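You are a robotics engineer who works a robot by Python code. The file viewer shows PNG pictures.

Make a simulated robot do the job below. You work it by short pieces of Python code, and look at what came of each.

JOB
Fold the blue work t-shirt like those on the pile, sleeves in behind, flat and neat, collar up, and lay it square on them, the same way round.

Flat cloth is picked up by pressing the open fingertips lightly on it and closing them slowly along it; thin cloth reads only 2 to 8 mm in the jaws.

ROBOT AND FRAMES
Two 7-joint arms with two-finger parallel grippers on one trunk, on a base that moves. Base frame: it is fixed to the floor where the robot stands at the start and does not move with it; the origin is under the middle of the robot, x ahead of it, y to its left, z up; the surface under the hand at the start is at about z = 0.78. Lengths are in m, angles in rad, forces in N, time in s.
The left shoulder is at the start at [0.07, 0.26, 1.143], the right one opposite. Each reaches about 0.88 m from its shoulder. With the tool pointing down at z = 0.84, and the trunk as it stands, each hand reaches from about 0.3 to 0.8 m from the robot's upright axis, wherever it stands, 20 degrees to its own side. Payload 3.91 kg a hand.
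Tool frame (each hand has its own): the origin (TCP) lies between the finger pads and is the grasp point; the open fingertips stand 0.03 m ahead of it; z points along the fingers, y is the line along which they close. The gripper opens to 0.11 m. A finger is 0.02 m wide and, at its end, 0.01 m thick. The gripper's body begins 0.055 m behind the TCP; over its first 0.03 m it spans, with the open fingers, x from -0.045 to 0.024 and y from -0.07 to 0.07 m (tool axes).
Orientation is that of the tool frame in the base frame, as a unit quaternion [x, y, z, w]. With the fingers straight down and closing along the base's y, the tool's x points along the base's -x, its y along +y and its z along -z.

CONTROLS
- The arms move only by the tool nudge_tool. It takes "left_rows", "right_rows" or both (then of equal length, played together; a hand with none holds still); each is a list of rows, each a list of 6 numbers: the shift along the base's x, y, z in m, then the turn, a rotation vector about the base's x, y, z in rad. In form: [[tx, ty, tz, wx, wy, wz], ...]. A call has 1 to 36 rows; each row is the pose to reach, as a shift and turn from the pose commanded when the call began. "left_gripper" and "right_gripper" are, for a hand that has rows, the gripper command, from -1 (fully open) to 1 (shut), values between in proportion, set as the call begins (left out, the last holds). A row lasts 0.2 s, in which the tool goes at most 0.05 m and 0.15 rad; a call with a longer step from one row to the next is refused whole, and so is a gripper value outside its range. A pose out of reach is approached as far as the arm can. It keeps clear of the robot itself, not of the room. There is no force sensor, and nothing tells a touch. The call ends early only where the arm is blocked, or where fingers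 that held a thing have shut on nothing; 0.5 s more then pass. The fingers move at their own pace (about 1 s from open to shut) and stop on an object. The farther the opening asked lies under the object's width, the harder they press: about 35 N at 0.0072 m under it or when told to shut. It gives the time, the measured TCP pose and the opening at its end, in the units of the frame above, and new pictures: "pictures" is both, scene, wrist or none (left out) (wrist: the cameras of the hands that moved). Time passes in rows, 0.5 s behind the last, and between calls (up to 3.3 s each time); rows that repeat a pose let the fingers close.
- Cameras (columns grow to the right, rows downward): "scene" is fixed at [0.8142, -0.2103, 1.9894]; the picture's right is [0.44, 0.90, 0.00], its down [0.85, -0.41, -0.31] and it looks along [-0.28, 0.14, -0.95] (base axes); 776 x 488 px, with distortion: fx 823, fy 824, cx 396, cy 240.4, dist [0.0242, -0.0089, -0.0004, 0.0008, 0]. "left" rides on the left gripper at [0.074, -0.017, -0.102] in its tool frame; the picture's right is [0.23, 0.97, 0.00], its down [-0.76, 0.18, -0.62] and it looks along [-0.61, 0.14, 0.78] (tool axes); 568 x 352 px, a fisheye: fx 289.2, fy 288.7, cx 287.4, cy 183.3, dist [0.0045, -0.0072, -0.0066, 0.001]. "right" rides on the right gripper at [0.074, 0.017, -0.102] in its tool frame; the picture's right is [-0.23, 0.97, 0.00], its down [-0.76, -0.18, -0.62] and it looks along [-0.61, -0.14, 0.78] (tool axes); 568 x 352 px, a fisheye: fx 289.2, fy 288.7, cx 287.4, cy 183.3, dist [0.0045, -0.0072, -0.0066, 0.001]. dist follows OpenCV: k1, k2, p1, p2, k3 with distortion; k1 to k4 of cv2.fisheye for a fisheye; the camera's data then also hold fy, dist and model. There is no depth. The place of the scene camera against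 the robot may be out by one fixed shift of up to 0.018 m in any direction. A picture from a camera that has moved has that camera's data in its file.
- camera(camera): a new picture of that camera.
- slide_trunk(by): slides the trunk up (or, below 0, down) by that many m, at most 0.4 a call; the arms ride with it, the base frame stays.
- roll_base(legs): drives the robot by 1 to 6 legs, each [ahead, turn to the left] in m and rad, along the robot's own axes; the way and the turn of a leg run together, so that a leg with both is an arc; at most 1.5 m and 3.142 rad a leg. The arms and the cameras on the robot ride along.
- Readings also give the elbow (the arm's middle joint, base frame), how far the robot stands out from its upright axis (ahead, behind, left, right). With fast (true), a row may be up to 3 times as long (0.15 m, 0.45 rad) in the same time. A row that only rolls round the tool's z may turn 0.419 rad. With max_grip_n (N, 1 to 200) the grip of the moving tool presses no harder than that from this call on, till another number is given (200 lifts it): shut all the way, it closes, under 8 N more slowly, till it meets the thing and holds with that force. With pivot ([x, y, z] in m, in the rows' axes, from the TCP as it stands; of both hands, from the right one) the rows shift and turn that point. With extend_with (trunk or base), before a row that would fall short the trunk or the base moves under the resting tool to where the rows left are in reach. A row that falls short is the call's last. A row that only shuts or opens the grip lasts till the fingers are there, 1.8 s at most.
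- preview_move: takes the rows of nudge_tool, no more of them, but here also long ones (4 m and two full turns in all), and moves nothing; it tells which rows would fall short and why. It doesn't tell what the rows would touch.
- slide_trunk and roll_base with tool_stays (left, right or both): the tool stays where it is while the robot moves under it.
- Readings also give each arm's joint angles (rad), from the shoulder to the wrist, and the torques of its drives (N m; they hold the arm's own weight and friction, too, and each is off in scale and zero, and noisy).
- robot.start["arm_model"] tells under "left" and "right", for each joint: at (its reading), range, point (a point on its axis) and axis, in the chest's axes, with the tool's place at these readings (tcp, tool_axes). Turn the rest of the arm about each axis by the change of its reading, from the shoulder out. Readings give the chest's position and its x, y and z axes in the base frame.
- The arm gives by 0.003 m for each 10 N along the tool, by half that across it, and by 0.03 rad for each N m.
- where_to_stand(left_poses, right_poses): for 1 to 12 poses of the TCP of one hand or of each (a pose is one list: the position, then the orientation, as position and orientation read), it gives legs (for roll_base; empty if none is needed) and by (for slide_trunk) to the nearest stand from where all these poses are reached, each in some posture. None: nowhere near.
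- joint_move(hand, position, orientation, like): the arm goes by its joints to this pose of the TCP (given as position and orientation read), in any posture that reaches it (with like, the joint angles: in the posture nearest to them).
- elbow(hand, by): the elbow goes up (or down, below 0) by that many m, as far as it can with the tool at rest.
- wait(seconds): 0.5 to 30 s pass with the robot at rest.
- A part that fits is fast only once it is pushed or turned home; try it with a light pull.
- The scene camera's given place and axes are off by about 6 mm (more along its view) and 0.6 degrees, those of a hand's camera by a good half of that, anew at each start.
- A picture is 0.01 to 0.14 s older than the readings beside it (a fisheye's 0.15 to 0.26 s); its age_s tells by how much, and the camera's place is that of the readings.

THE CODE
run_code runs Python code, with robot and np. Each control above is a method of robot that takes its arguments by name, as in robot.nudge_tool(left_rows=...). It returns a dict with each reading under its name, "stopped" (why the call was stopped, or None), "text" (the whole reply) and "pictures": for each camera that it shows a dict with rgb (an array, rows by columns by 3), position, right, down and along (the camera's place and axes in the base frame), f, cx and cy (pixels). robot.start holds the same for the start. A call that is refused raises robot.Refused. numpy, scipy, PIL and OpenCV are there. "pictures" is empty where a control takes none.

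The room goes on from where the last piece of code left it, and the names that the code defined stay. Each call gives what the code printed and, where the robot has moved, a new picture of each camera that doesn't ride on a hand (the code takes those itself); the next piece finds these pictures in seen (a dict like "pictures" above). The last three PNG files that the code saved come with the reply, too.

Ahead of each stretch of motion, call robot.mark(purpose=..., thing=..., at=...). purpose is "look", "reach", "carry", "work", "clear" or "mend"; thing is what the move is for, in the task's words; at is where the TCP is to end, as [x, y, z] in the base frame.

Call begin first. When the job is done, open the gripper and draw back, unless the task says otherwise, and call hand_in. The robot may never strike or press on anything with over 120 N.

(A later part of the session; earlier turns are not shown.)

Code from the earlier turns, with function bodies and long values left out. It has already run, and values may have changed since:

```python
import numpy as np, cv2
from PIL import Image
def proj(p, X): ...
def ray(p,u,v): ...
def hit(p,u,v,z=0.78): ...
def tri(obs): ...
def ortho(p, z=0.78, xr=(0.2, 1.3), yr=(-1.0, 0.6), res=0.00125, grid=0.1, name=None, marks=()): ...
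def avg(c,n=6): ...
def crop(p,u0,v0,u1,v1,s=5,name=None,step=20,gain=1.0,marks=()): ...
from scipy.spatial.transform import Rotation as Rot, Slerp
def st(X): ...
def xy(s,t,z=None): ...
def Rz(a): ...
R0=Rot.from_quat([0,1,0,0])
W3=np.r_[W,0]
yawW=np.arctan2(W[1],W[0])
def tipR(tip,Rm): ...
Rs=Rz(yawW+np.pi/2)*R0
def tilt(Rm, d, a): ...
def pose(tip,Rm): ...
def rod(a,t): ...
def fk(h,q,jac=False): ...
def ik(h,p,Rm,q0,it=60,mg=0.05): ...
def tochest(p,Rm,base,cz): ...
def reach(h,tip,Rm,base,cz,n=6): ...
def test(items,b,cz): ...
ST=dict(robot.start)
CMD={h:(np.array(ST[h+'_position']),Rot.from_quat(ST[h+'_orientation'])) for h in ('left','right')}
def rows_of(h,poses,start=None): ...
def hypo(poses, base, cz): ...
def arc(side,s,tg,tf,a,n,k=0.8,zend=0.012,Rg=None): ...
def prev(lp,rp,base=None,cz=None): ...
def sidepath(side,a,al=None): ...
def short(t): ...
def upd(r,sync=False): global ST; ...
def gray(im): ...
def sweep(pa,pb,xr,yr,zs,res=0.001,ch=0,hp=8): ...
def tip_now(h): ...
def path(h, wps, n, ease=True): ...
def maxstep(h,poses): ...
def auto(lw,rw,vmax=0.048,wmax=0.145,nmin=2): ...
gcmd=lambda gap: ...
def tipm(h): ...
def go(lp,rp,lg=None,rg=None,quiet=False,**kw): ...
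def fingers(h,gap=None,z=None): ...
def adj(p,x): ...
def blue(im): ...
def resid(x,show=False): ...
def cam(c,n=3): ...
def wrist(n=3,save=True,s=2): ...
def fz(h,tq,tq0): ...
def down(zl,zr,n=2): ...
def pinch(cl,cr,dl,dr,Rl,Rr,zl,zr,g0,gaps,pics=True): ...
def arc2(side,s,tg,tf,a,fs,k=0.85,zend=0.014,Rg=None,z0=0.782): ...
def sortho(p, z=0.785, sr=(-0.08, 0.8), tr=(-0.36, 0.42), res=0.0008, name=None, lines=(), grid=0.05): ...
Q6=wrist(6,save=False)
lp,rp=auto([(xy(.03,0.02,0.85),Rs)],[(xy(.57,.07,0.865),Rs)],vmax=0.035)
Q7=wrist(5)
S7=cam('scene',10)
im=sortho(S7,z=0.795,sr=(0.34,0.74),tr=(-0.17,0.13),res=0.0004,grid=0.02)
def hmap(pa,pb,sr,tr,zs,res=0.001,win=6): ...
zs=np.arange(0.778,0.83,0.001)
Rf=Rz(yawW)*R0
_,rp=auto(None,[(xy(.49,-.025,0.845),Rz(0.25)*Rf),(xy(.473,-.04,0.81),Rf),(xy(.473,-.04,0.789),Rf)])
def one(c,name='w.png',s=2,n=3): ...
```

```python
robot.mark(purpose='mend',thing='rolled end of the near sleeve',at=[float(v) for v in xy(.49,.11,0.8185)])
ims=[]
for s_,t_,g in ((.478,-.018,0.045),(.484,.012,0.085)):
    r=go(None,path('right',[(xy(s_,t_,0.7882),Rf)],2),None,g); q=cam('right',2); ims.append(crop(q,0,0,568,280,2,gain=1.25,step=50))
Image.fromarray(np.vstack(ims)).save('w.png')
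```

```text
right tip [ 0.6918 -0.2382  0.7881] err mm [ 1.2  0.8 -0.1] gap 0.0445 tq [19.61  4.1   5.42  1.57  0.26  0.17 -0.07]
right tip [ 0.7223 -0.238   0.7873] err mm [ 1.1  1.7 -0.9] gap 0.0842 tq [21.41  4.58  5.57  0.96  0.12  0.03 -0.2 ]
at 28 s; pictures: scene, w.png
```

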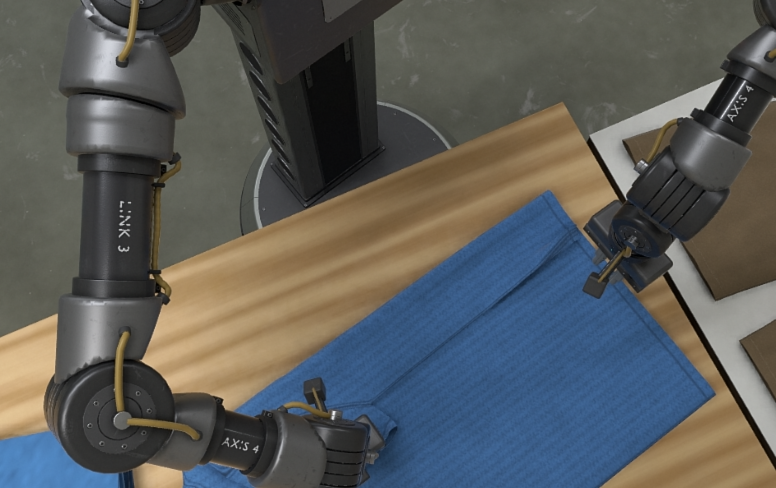

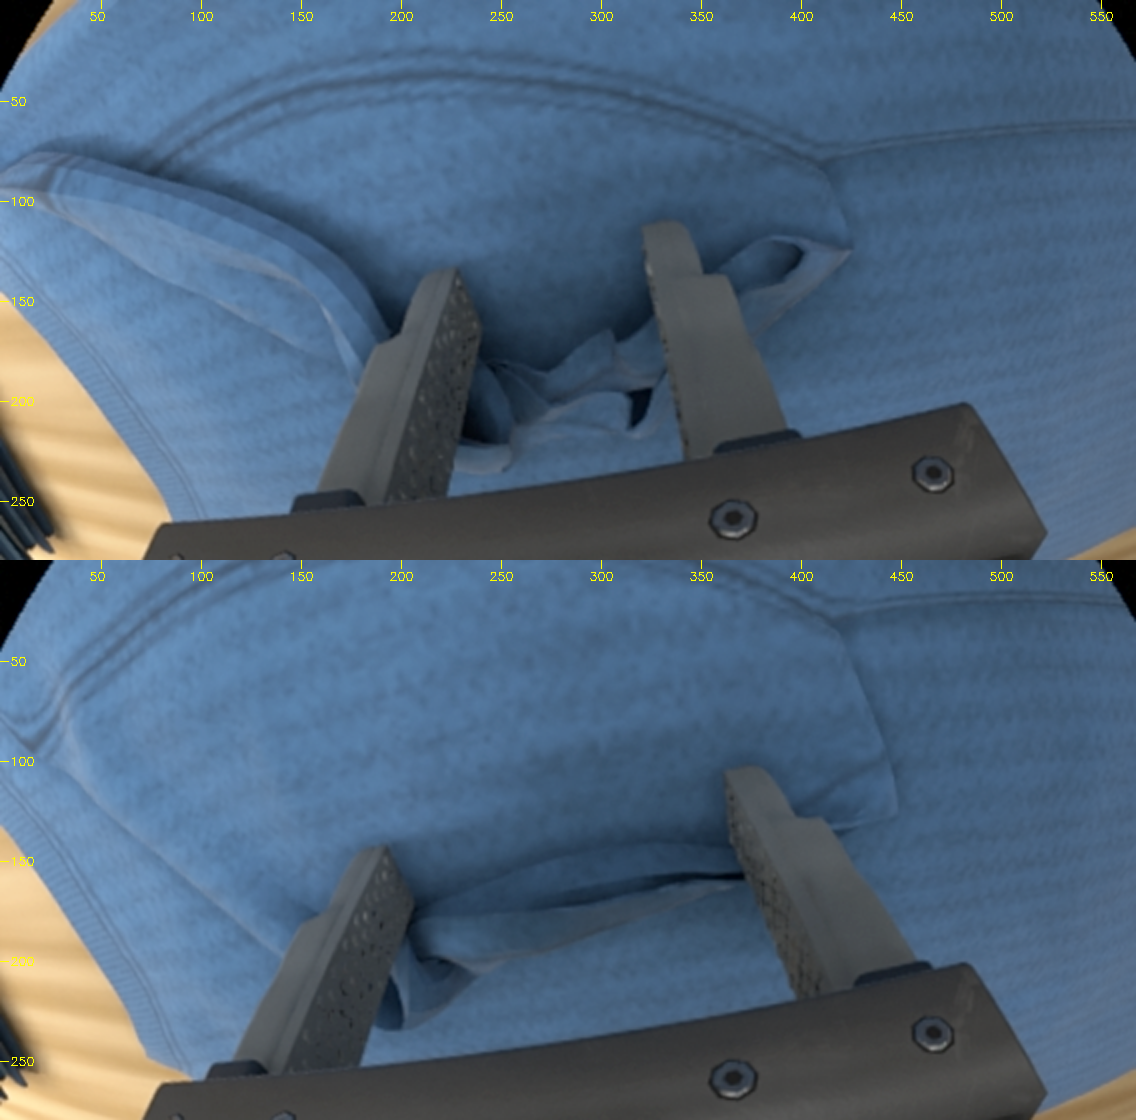

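```python
ims=[]
for s_,t_,g in ((.494,.05,0.058),(.500,.118,0.05)):
    r=go(None,path('right',[(xy(s_,t_,0.7882),Rf)],3),None,g); q=cam('right',2); ims.append(crop(q,0,0,568,280,2,gain=1.25,step=50))
Image.fromarray(np.vstack(ims)).save('w.png')
```

```text
right tip [ 0.7613 -0.2417  0.7877] err mm [ 1.   1.2 -0.5] gap 0.0581 tq [22.13  4.01  5.65 -0.3   0.24  0.01 -0.14]
right tip [ 0.8294 -0.2355  0.788 ] err mm [ 1.1  1.5 -0.2] gap 0.0484 tq [25.44  4.7   4.81 -2.24  0.28  0.24 -0.19]
at 33 s; pictures: scene, w.png
```

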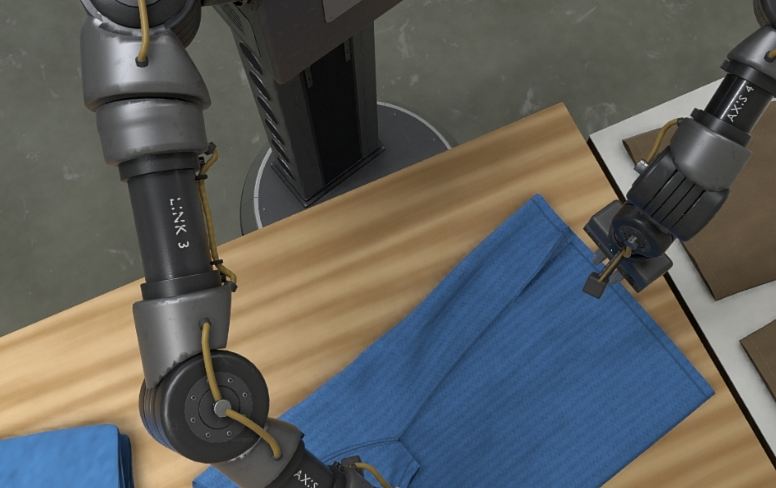

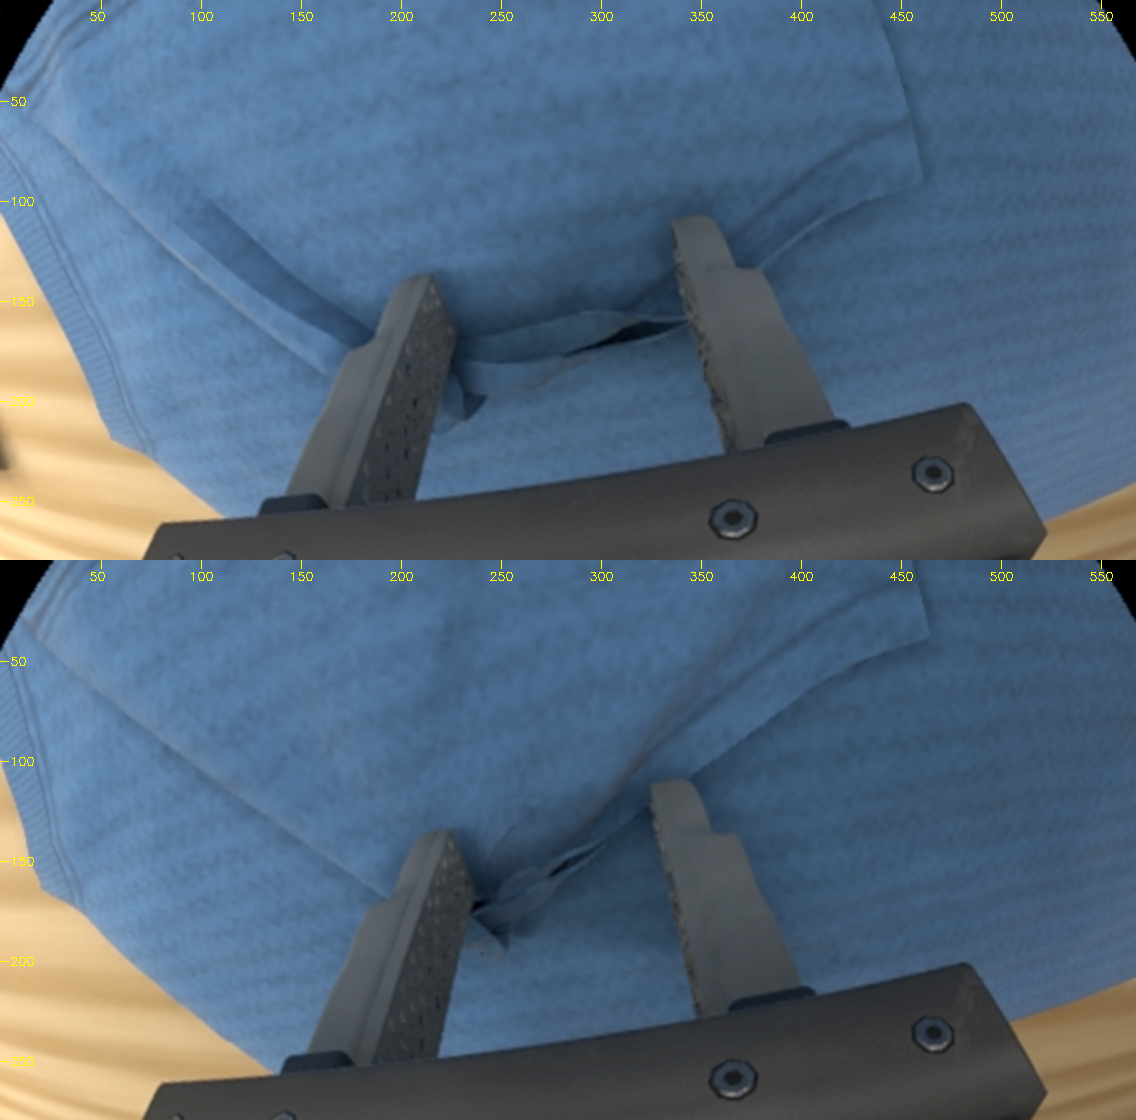

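```python
S8=cam('scene',8); Q8=wrist(5,save=False)
sortho(S8,z=0.787,sr=(-0.05,0.75),tr=(-0.2,0.3),res=0.0006,name='a.png',lines=(-.139,.135))
sortho(Q8['right'],z=0.787,sr=(0.3,0.75),tr=(0.0,0.4),res=0.0005,name='b.png',grid=0.02)
crop(Q8['right'],150,90,350,240,6,'c.png',gain=1.3);
```

```text
at 33 s; pictures: a.png, b.png, c.png
```

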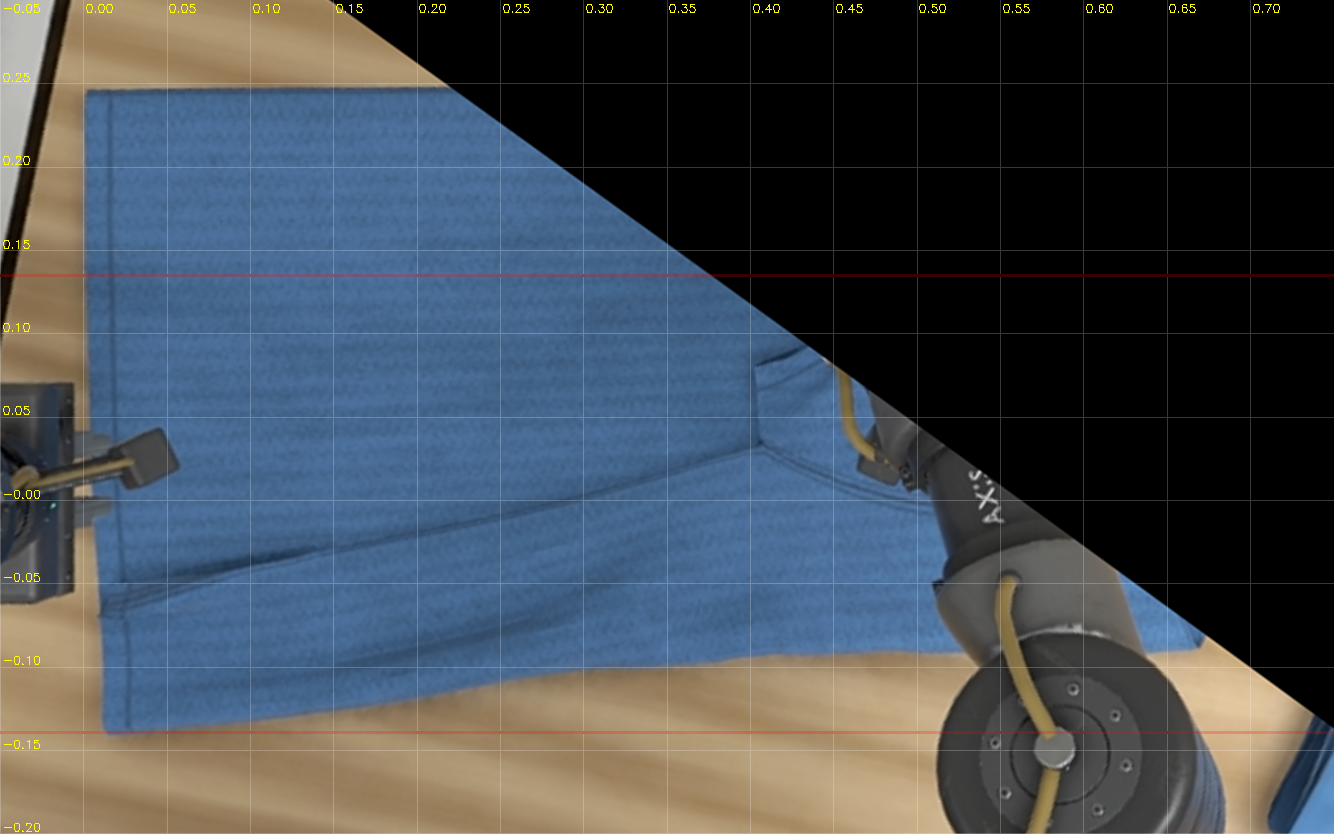

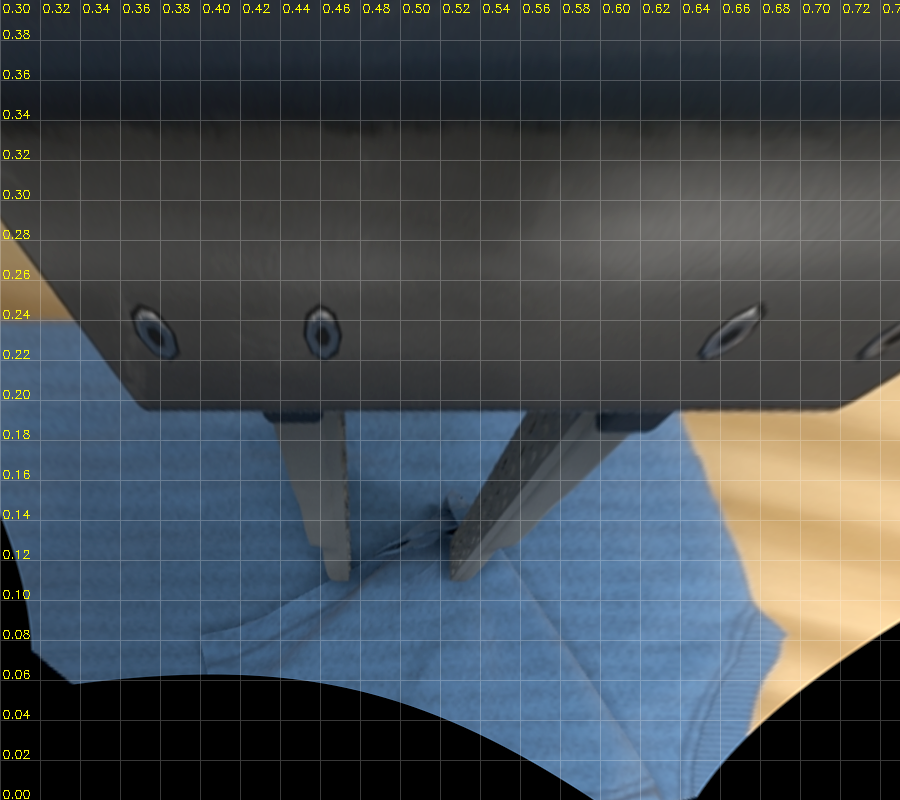

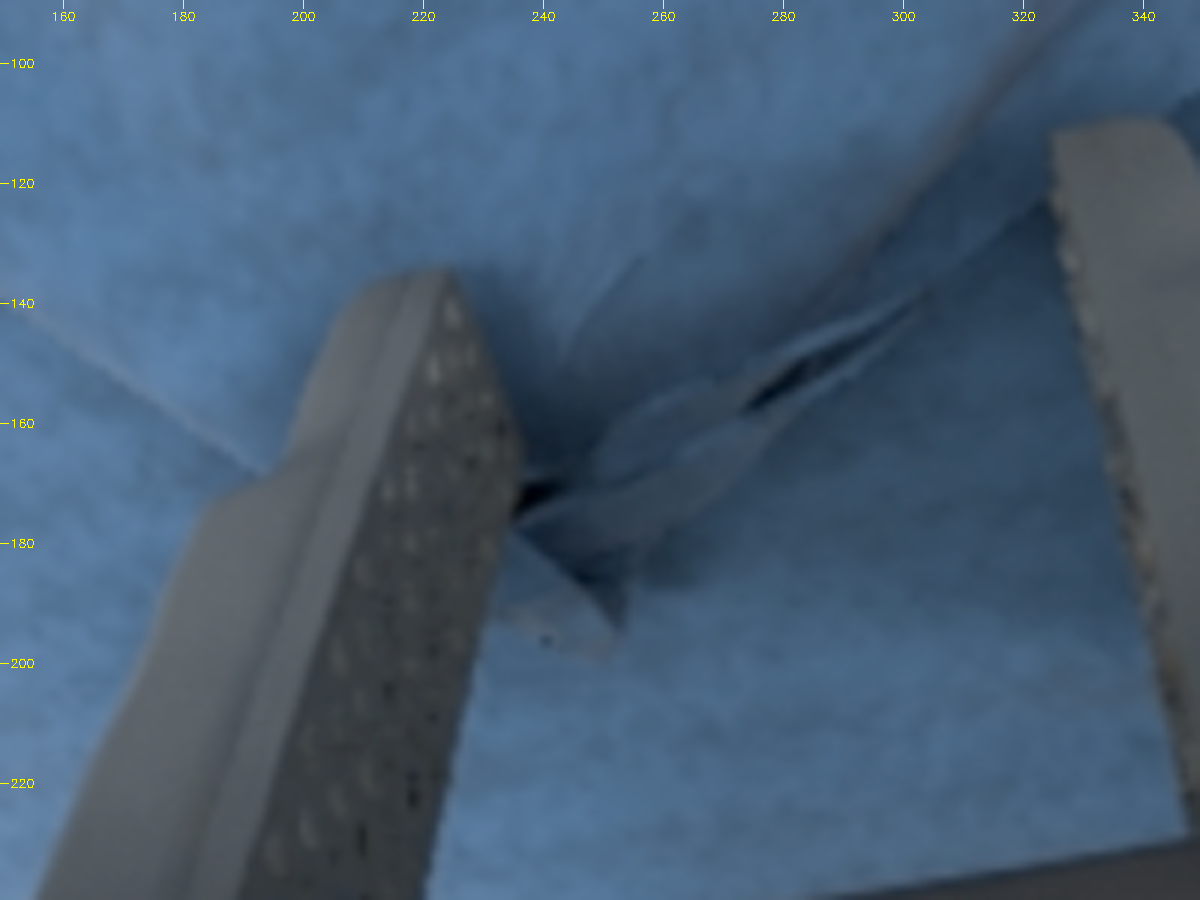

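```python
robot.mark(purpose='mend',thing='near sleeve, to lay the fold line again',at=[float(v) for v in xy(.522,.118,0.815)])
ims=[]
r=go(None,[(xy(.500,.117,0.7852),Rf)])
for s_,g in ((.509,0.032),(.516,0.017)):
    r=go(None,[(xy(s_,.117,0.7852),Rf)],None,g); q=cam('right',2); ims.append(crop(q,100,50,450,250,3,gain=1.3,step=50))
Image.fromarray(np.vstack(ims)).save('w.png')
```

```text
right tip [ 0.8285 -0.2361  0.7854] err mm [1.2 1.  0.2] gap 0.0484 tq [24.7   4.37  4.5  -2.13  0.17  0.1  -0.03]
right tip [ 0.8297 -0.2453  0.7851] err mm [ 0.8  0.7 -0.1] gap 0.0296 tq [24.35  3.21  4.66 -1.34  0.08  0.16 -0.12]
right tip [ 0.8311 -0.2514  0.7852] err mm [1.  1.5 0. ] gap 0.0148 tq [24.07  4.49  3.93 -2.54  0.1  -0.05 -0.19]
at 36 s; pictures: scene, w.png
```

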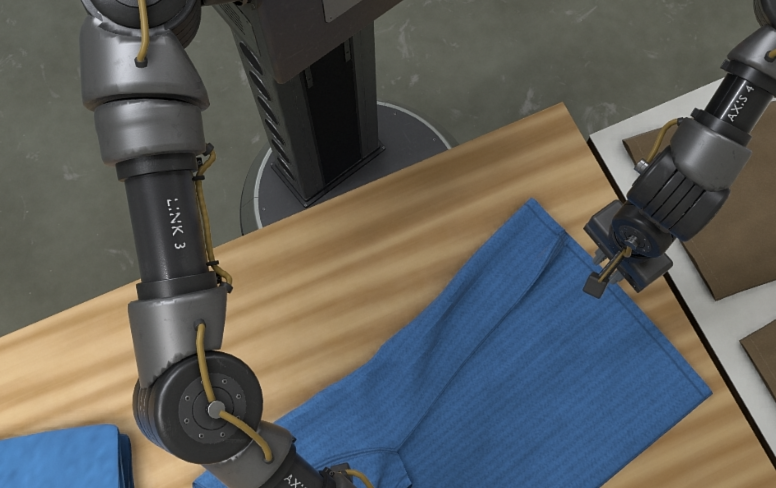

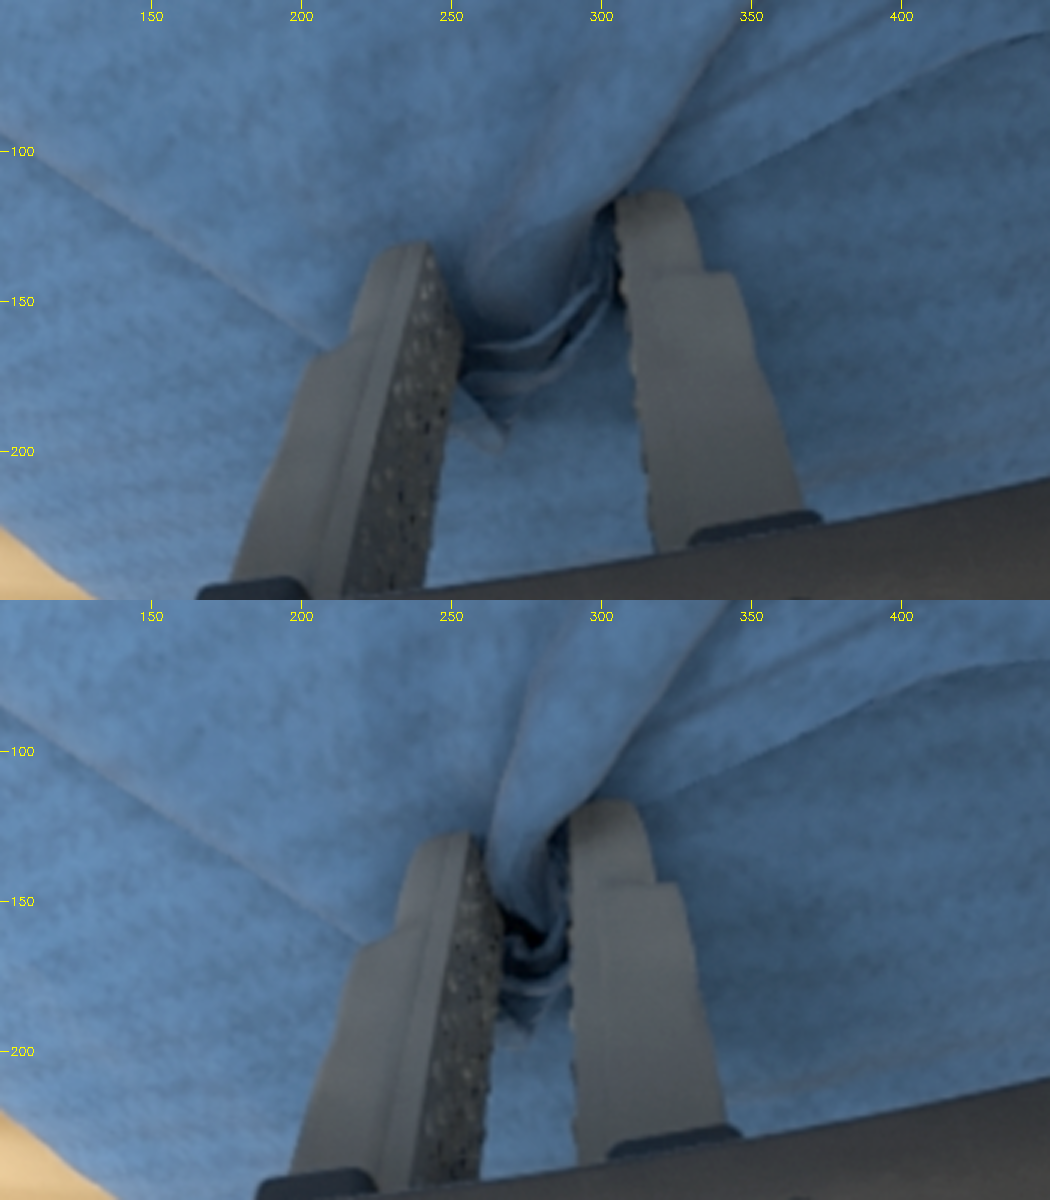

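```python
r=go(None,[(xy(.517,.116,0.7862),Rf)],None,0.0)
S9=cam('scene',8); Q9=wrist(5,save=False)
sortho(S9,z=0.787,sr=(-0.05,0.75),tr=(-0.2,0.3),res=0.0006,name='a.png',lines=(-.139,.135))
sortho(Q9['left'],z=0.787,sr=(-0.03,0.17),tr=(-0.17,0.05),res=0.0003,name='b.png',grid=0.02);
```

```text
right tip [ 0.8306 -0.2532  0.7858] err mm [ 1.2  0.8 -0.4] gap 0.0047 tq [25.79  4.92  4.86 -2.01  0.03  0.04 -0.2 ]
at 37 s; pictures: scene, a.png, b.png
```

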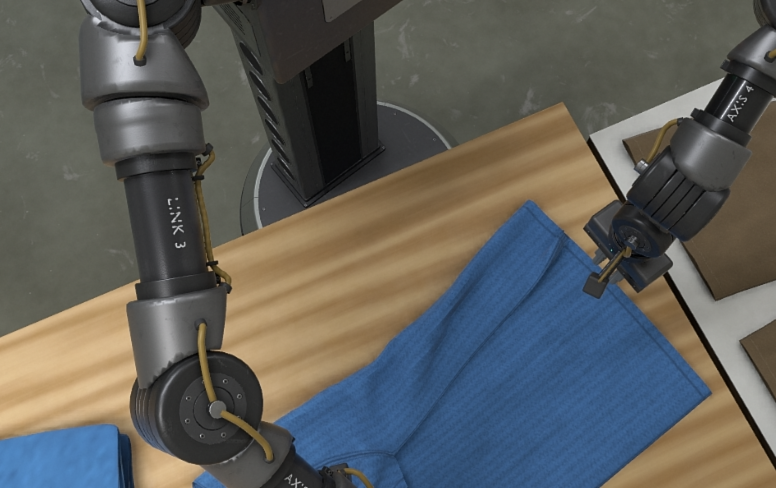

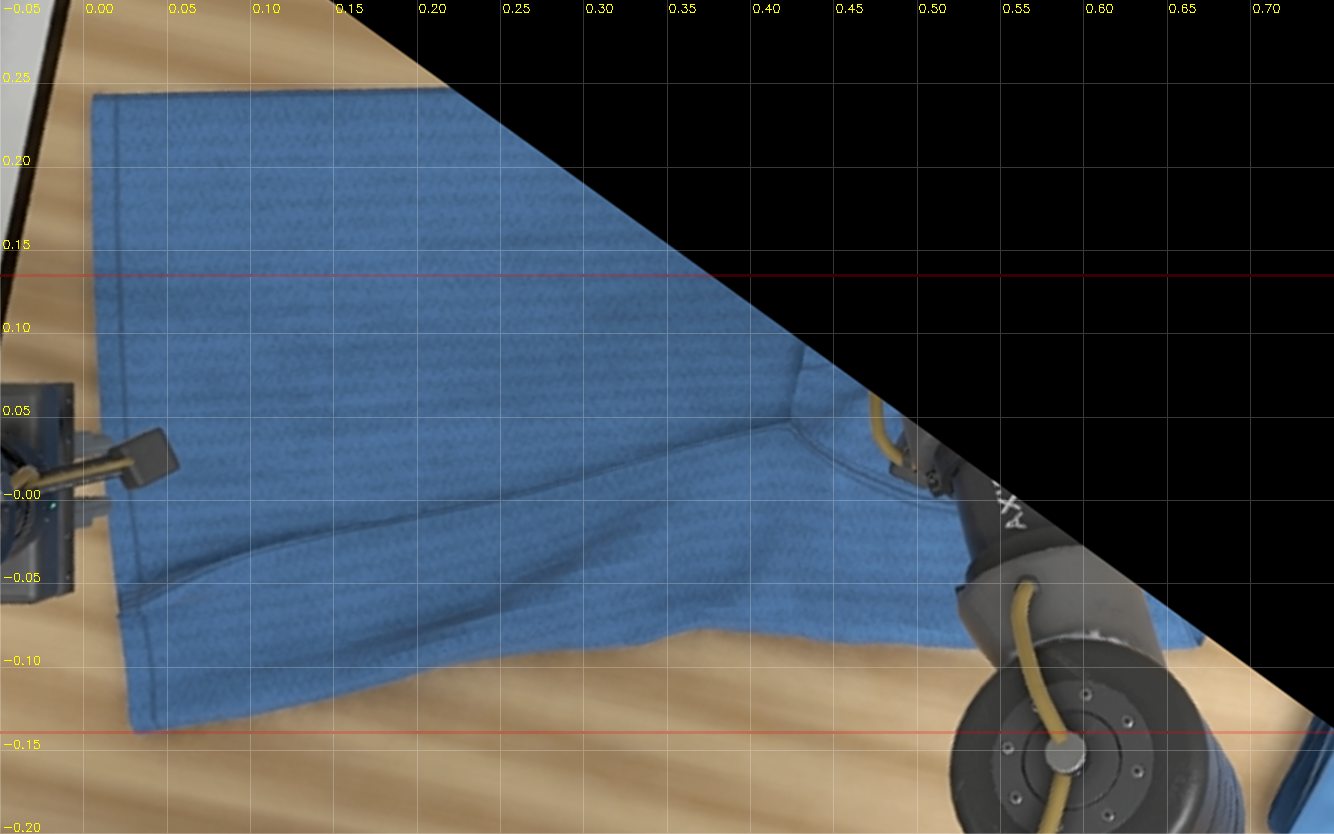

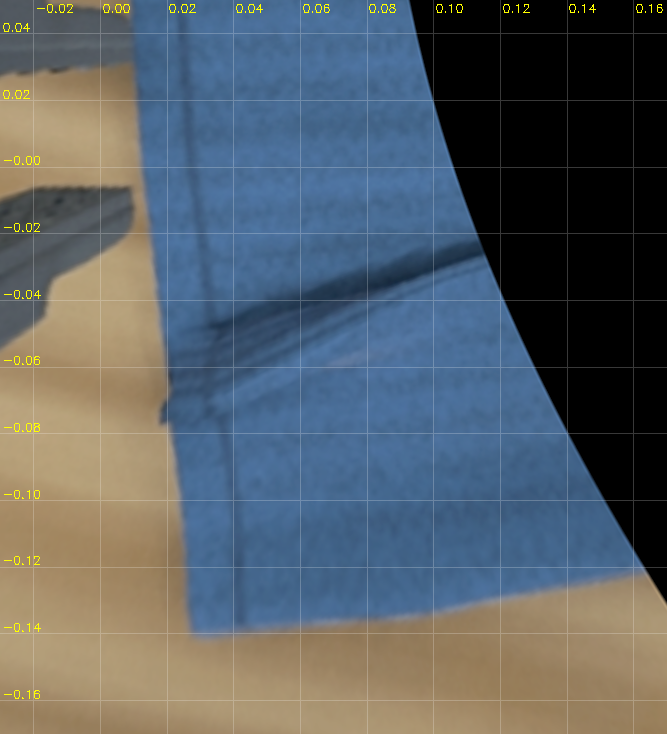

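```python
robot.mark(purpose='mend',thing='near hem corner, to lay the fold line again',at=[float(v) for v in xy(.042,-.076,0.815)])
lp,_=auto([(xy(.042,-.052,0.812),Rs),(xy(.042,-.058,0.7852),Rs)],None,vmax=0.03)
r=go(lp,None,0.044); ims=[crop(cam('left',2),100,50,450,220,2,gain=1.3,step=50)]
for t_,g in ((-.065,0.030),(-.072,0.016),(-.0765,0)):
    r=go([(xy(.042,t_,0.7852),Rs)],None,g); ims.append(crop(cam('left',2),100,50,450,220,2,gain=1.3,step=50))
Image.fromarray(np.vstack([np.hstack(ims[:2]),np.hstack(ims[2:])])).save('w.png')
```

```text
left tip [0.5765 0.1843 0.7847] err mm [ 1.4  1.  -0.5] gap 0.0437 tq [20.77  0.07  5.87  1.08  0.31  0.18 -0.08]
left tip [0.5701 0.1829 0.7853] err mm [1.9 0.8 0.1] gap 0.0296 tq [19.75  0.58  5.71  1.24  0.14  0.35 -0.07]
left tip [0.5622 0.1815 0.7854] err mm [0.8 0.6 0.2] gap 0.0144 tq [20.62 -0.33  5.98  0.66  0.12  0.22 -0.14]
left tip [0.5581 0.181  0.7852] err mm [1.2 0.9 0. ] gap 0.0031 tq [20.54  0.31  6.37  1.51  0.01  0.34 -0.04]
at 41 s; pictures: scene, w.png
```

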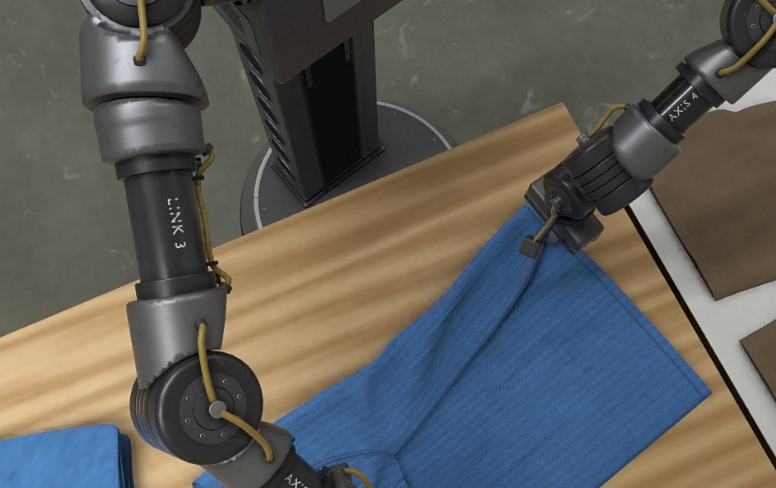

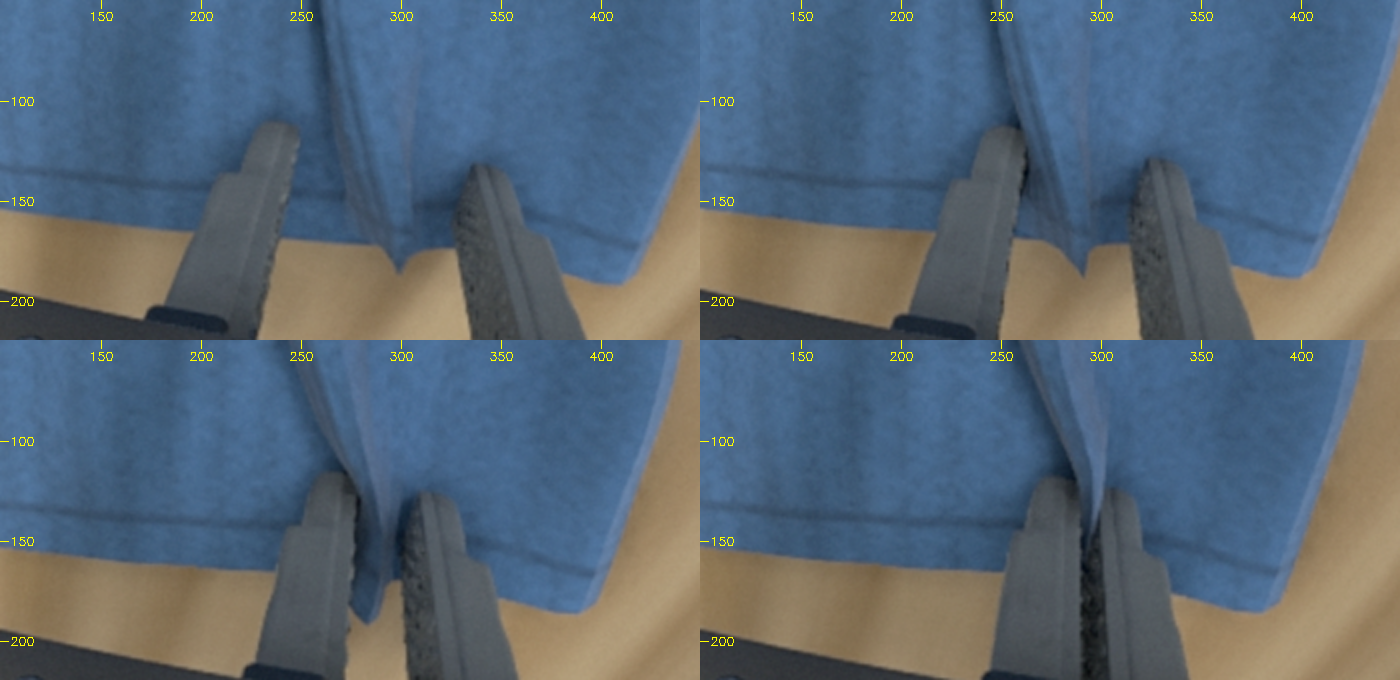

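```python
robot.mark(purpose='mend',thing='near side, to lay the fold line again',at=[float(v) for v in xy(.497,-.19,0.995)])
lp,rp=auto([(xy(.036,-.09,0.815),Rs),(xy(.028,-.125,0.838),Rs),(xy(.022,-.165,0.836),Rs)],
           [(xy(.511,.05,0.865),Rf),(xy(.503,-.08,0.96),Rf),(xy(.497,-.195,0.968),Rf)],vmax=0.042)
print(len(lp),prev(lp,rp))
r=go(lp,rp); Q=wrist(); S10=cam('scene',5)
sortho(S10,z=0.783,sr=(-0.05,0.75),tr=(-0.25,0.3),res=0.0006,name='a.png',lines=(-.139,.135));
```

```text
12 right hand would fall short: row 11, 12 (row 11: joint 4 at its end (1 is at the shoulder); short by 0.007 m and 0.0 rad; the last pose is in reach with the trunk moved by 0.05 m; with extend_with the robot looks for a place from which the rows are in reach)
left tip [0.4738 0.1852 0.8368] err mm [7.5 0.9 0.8] gap 0.0031 tq [18.27  0.25  5.53  2.4   0.08  0.26 -0.07]
right tip [ 0.5494 -0.2847  0.9678] err mm [29.8  3.9 -0.2] gap 0.0047 tq [12.59 -2.45  4.58  1.72  0.09  0.19 -0.27]
at 45 s; pictures: scene, w.png, a.png
```

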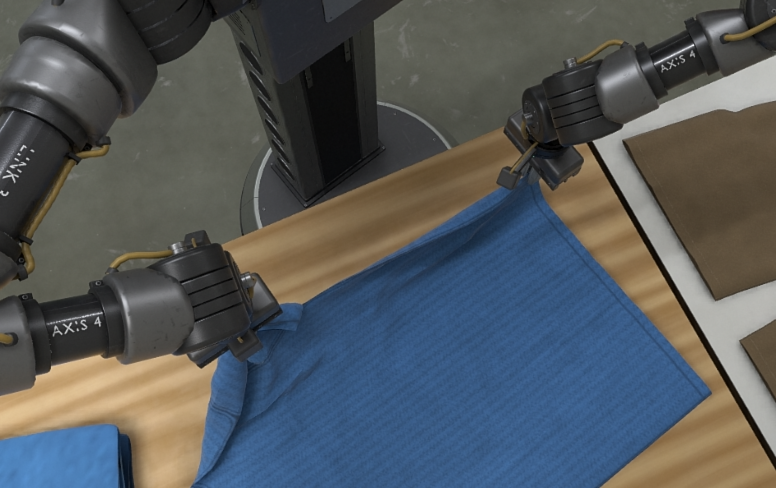

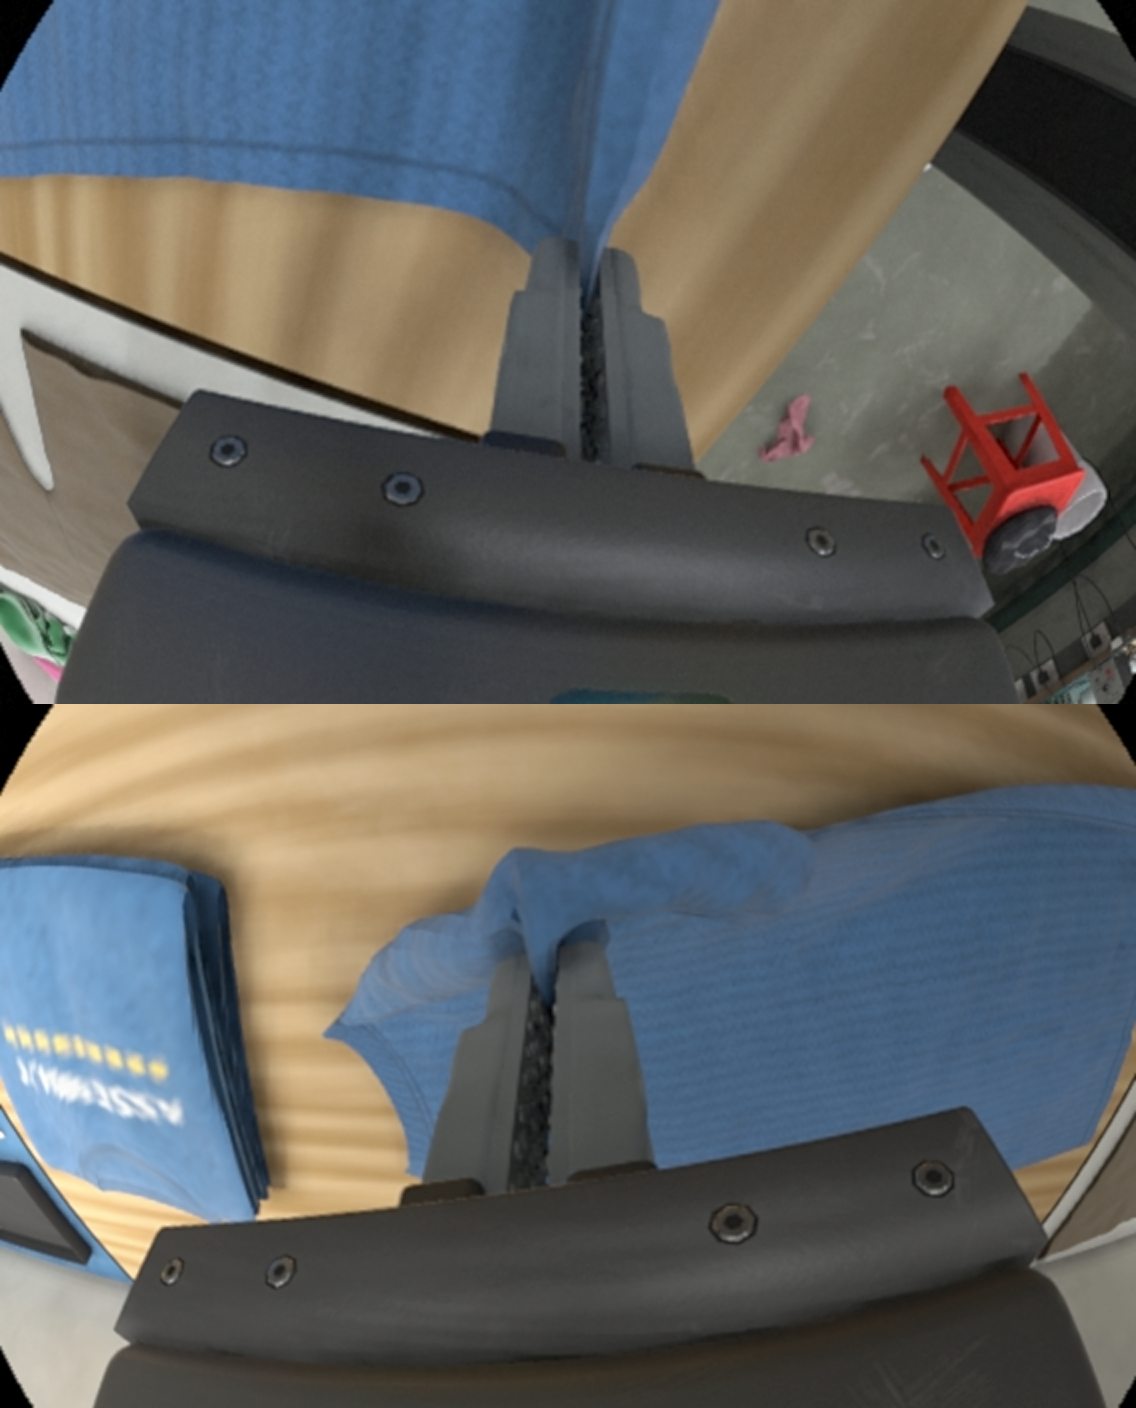

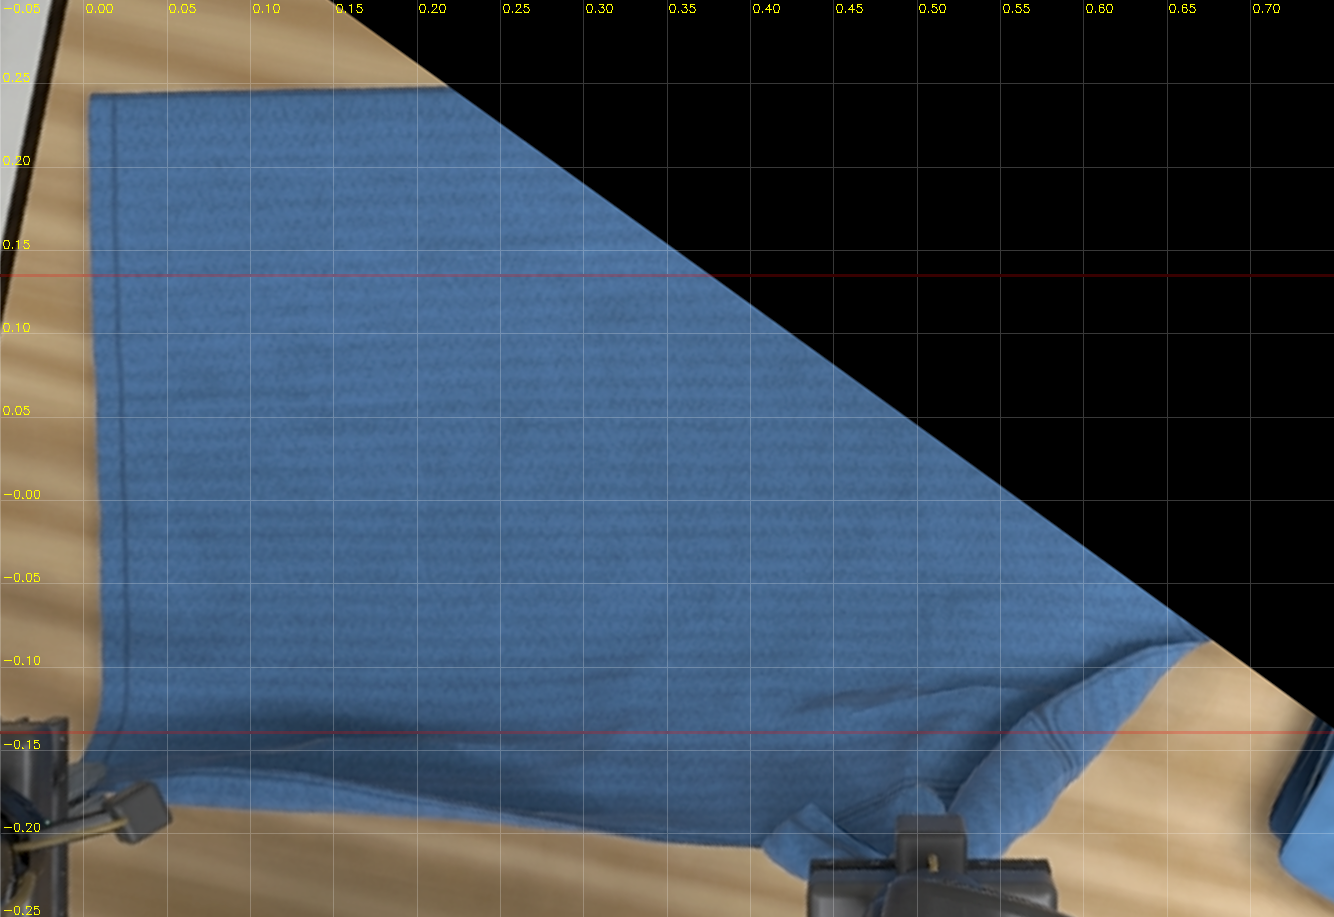

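```python
print(r['text'][:200], r['stopped'])
CMD['left']=(np.array(ST['left_position'])-[0.001,0.0008,-0.0004],Rs); CMD['right']=(np.array(ST['right_position'])-[0.001,0.0008,-0.0004],Rot.from_quat(ST['right_orientation']))
print(st(tip_now('left')[0]),st(tip_now('right')[0]),(CMD['right'][1]*Rf.inv()).as_rotvec())
for a in (0,0.2,0.4):
    lp,rp=auto([(xy(.020,-.185,0.825),Rs),(xy(.018,-.20,0.808),Rs)],
           [(xy(.505,-.245,0.915),tilt(Rf,-W3,a*0.7)),(xy(.508,-.325,0.835),tilt(Rf,-W3,a))],vmax=0.042)
    print(a,len(lp),prev(lp,rp))
```

```text
clock: 44.3
left_position: [0.4738, 0.1852, 0.8668]
left_orientation: [0.765, -0.643, 0.0, 0.0]
left_finger_gap: 0.0031
left_joint angles: [1.389, 0.103, -2.166, 2.049, -1.087, -0.433, -1.304]
left_jo None
[ 0.023  -0.1585] [ 0.4989 -0.1661] [ 0.      0.     -0.0011]
0 6 right hand would fall short: row 1, 2, 3, 4, 5, 6 (row 1: joint 3, 4 at its end (1 is at the shoulder); short by 0.018 m and 0.0 rad; another posture of the arm reaches the last pose; with extend_with the robot looks for a place from which the rows are in reach)
0.2 6 every row is in reach
0.4 6 every row is in reach
at 45 s; pictures: scene
```

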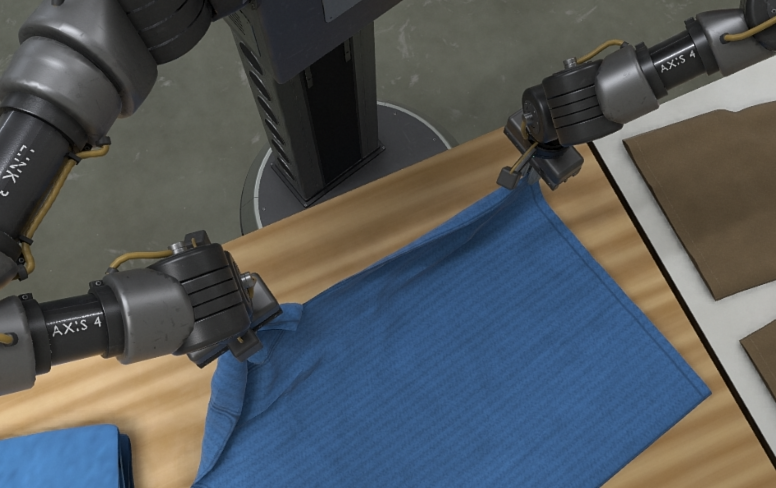

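```python
_go=go
def go(lp,rp,lg=None,rg=None,check=True,**kw):
    if check and len(lp or rp)>1:
        t=prev(lp,rp)
        if 'every row' not in t: raise Exception(t)
    r=_go(lp,rp,lg,rg,**kw)
    for h,p in (('left',lp),('right',rp)):
        if p and np.linalg.norm(tipm(h)-p[-1][0])>0.008:
            print('!! off',h); CMD[h]=(np.array(ST[h+'_position']),Rot.from_quat(ST[h+'_orientation']))
    return r
robot.mark(purpose='mend',thing='near side, to lay the fold line again',at=[float(v) for v in xy(.508,-.32,0.865)])
a=0.25
lp,rp=auto([(xy(.020,-.185,0.825),Rs),(xy(.018,-.198,0.808),Rs)],
       [(xy(.505,-.245,0.915),tilt(Rf,-W3,a*0.7)),(xy(.508,-.322,0.835),tilt(Rf,-W3,a))],vmax=0.035)
r=go(lp,rp); Q=wrist(); S10=cam('scene',5)
sortho(S10,z=0.783,sr=(-0.05,0.75),tr=(-0.35,0.3),res=0.0007,name='a.png',lines=(-.139,.135));
```

```text
left tip [0.4349 0.1834 0.8077] err mm [ 1.8  0.9 -0.3] gap 0.0031 tq [18.1   0.74  5.    3.18 -0.12  0.23  0.03]
right tip [ 0.3974 -0.3204  0.8347] err mm [ 1.   1.2 -0.3] gap 0.0047 tq [ 8.75  6.97  2.07  6.16 -0.62  0.52 -0.19]
at 48 s; pictures: scene, w.png, a.png
```

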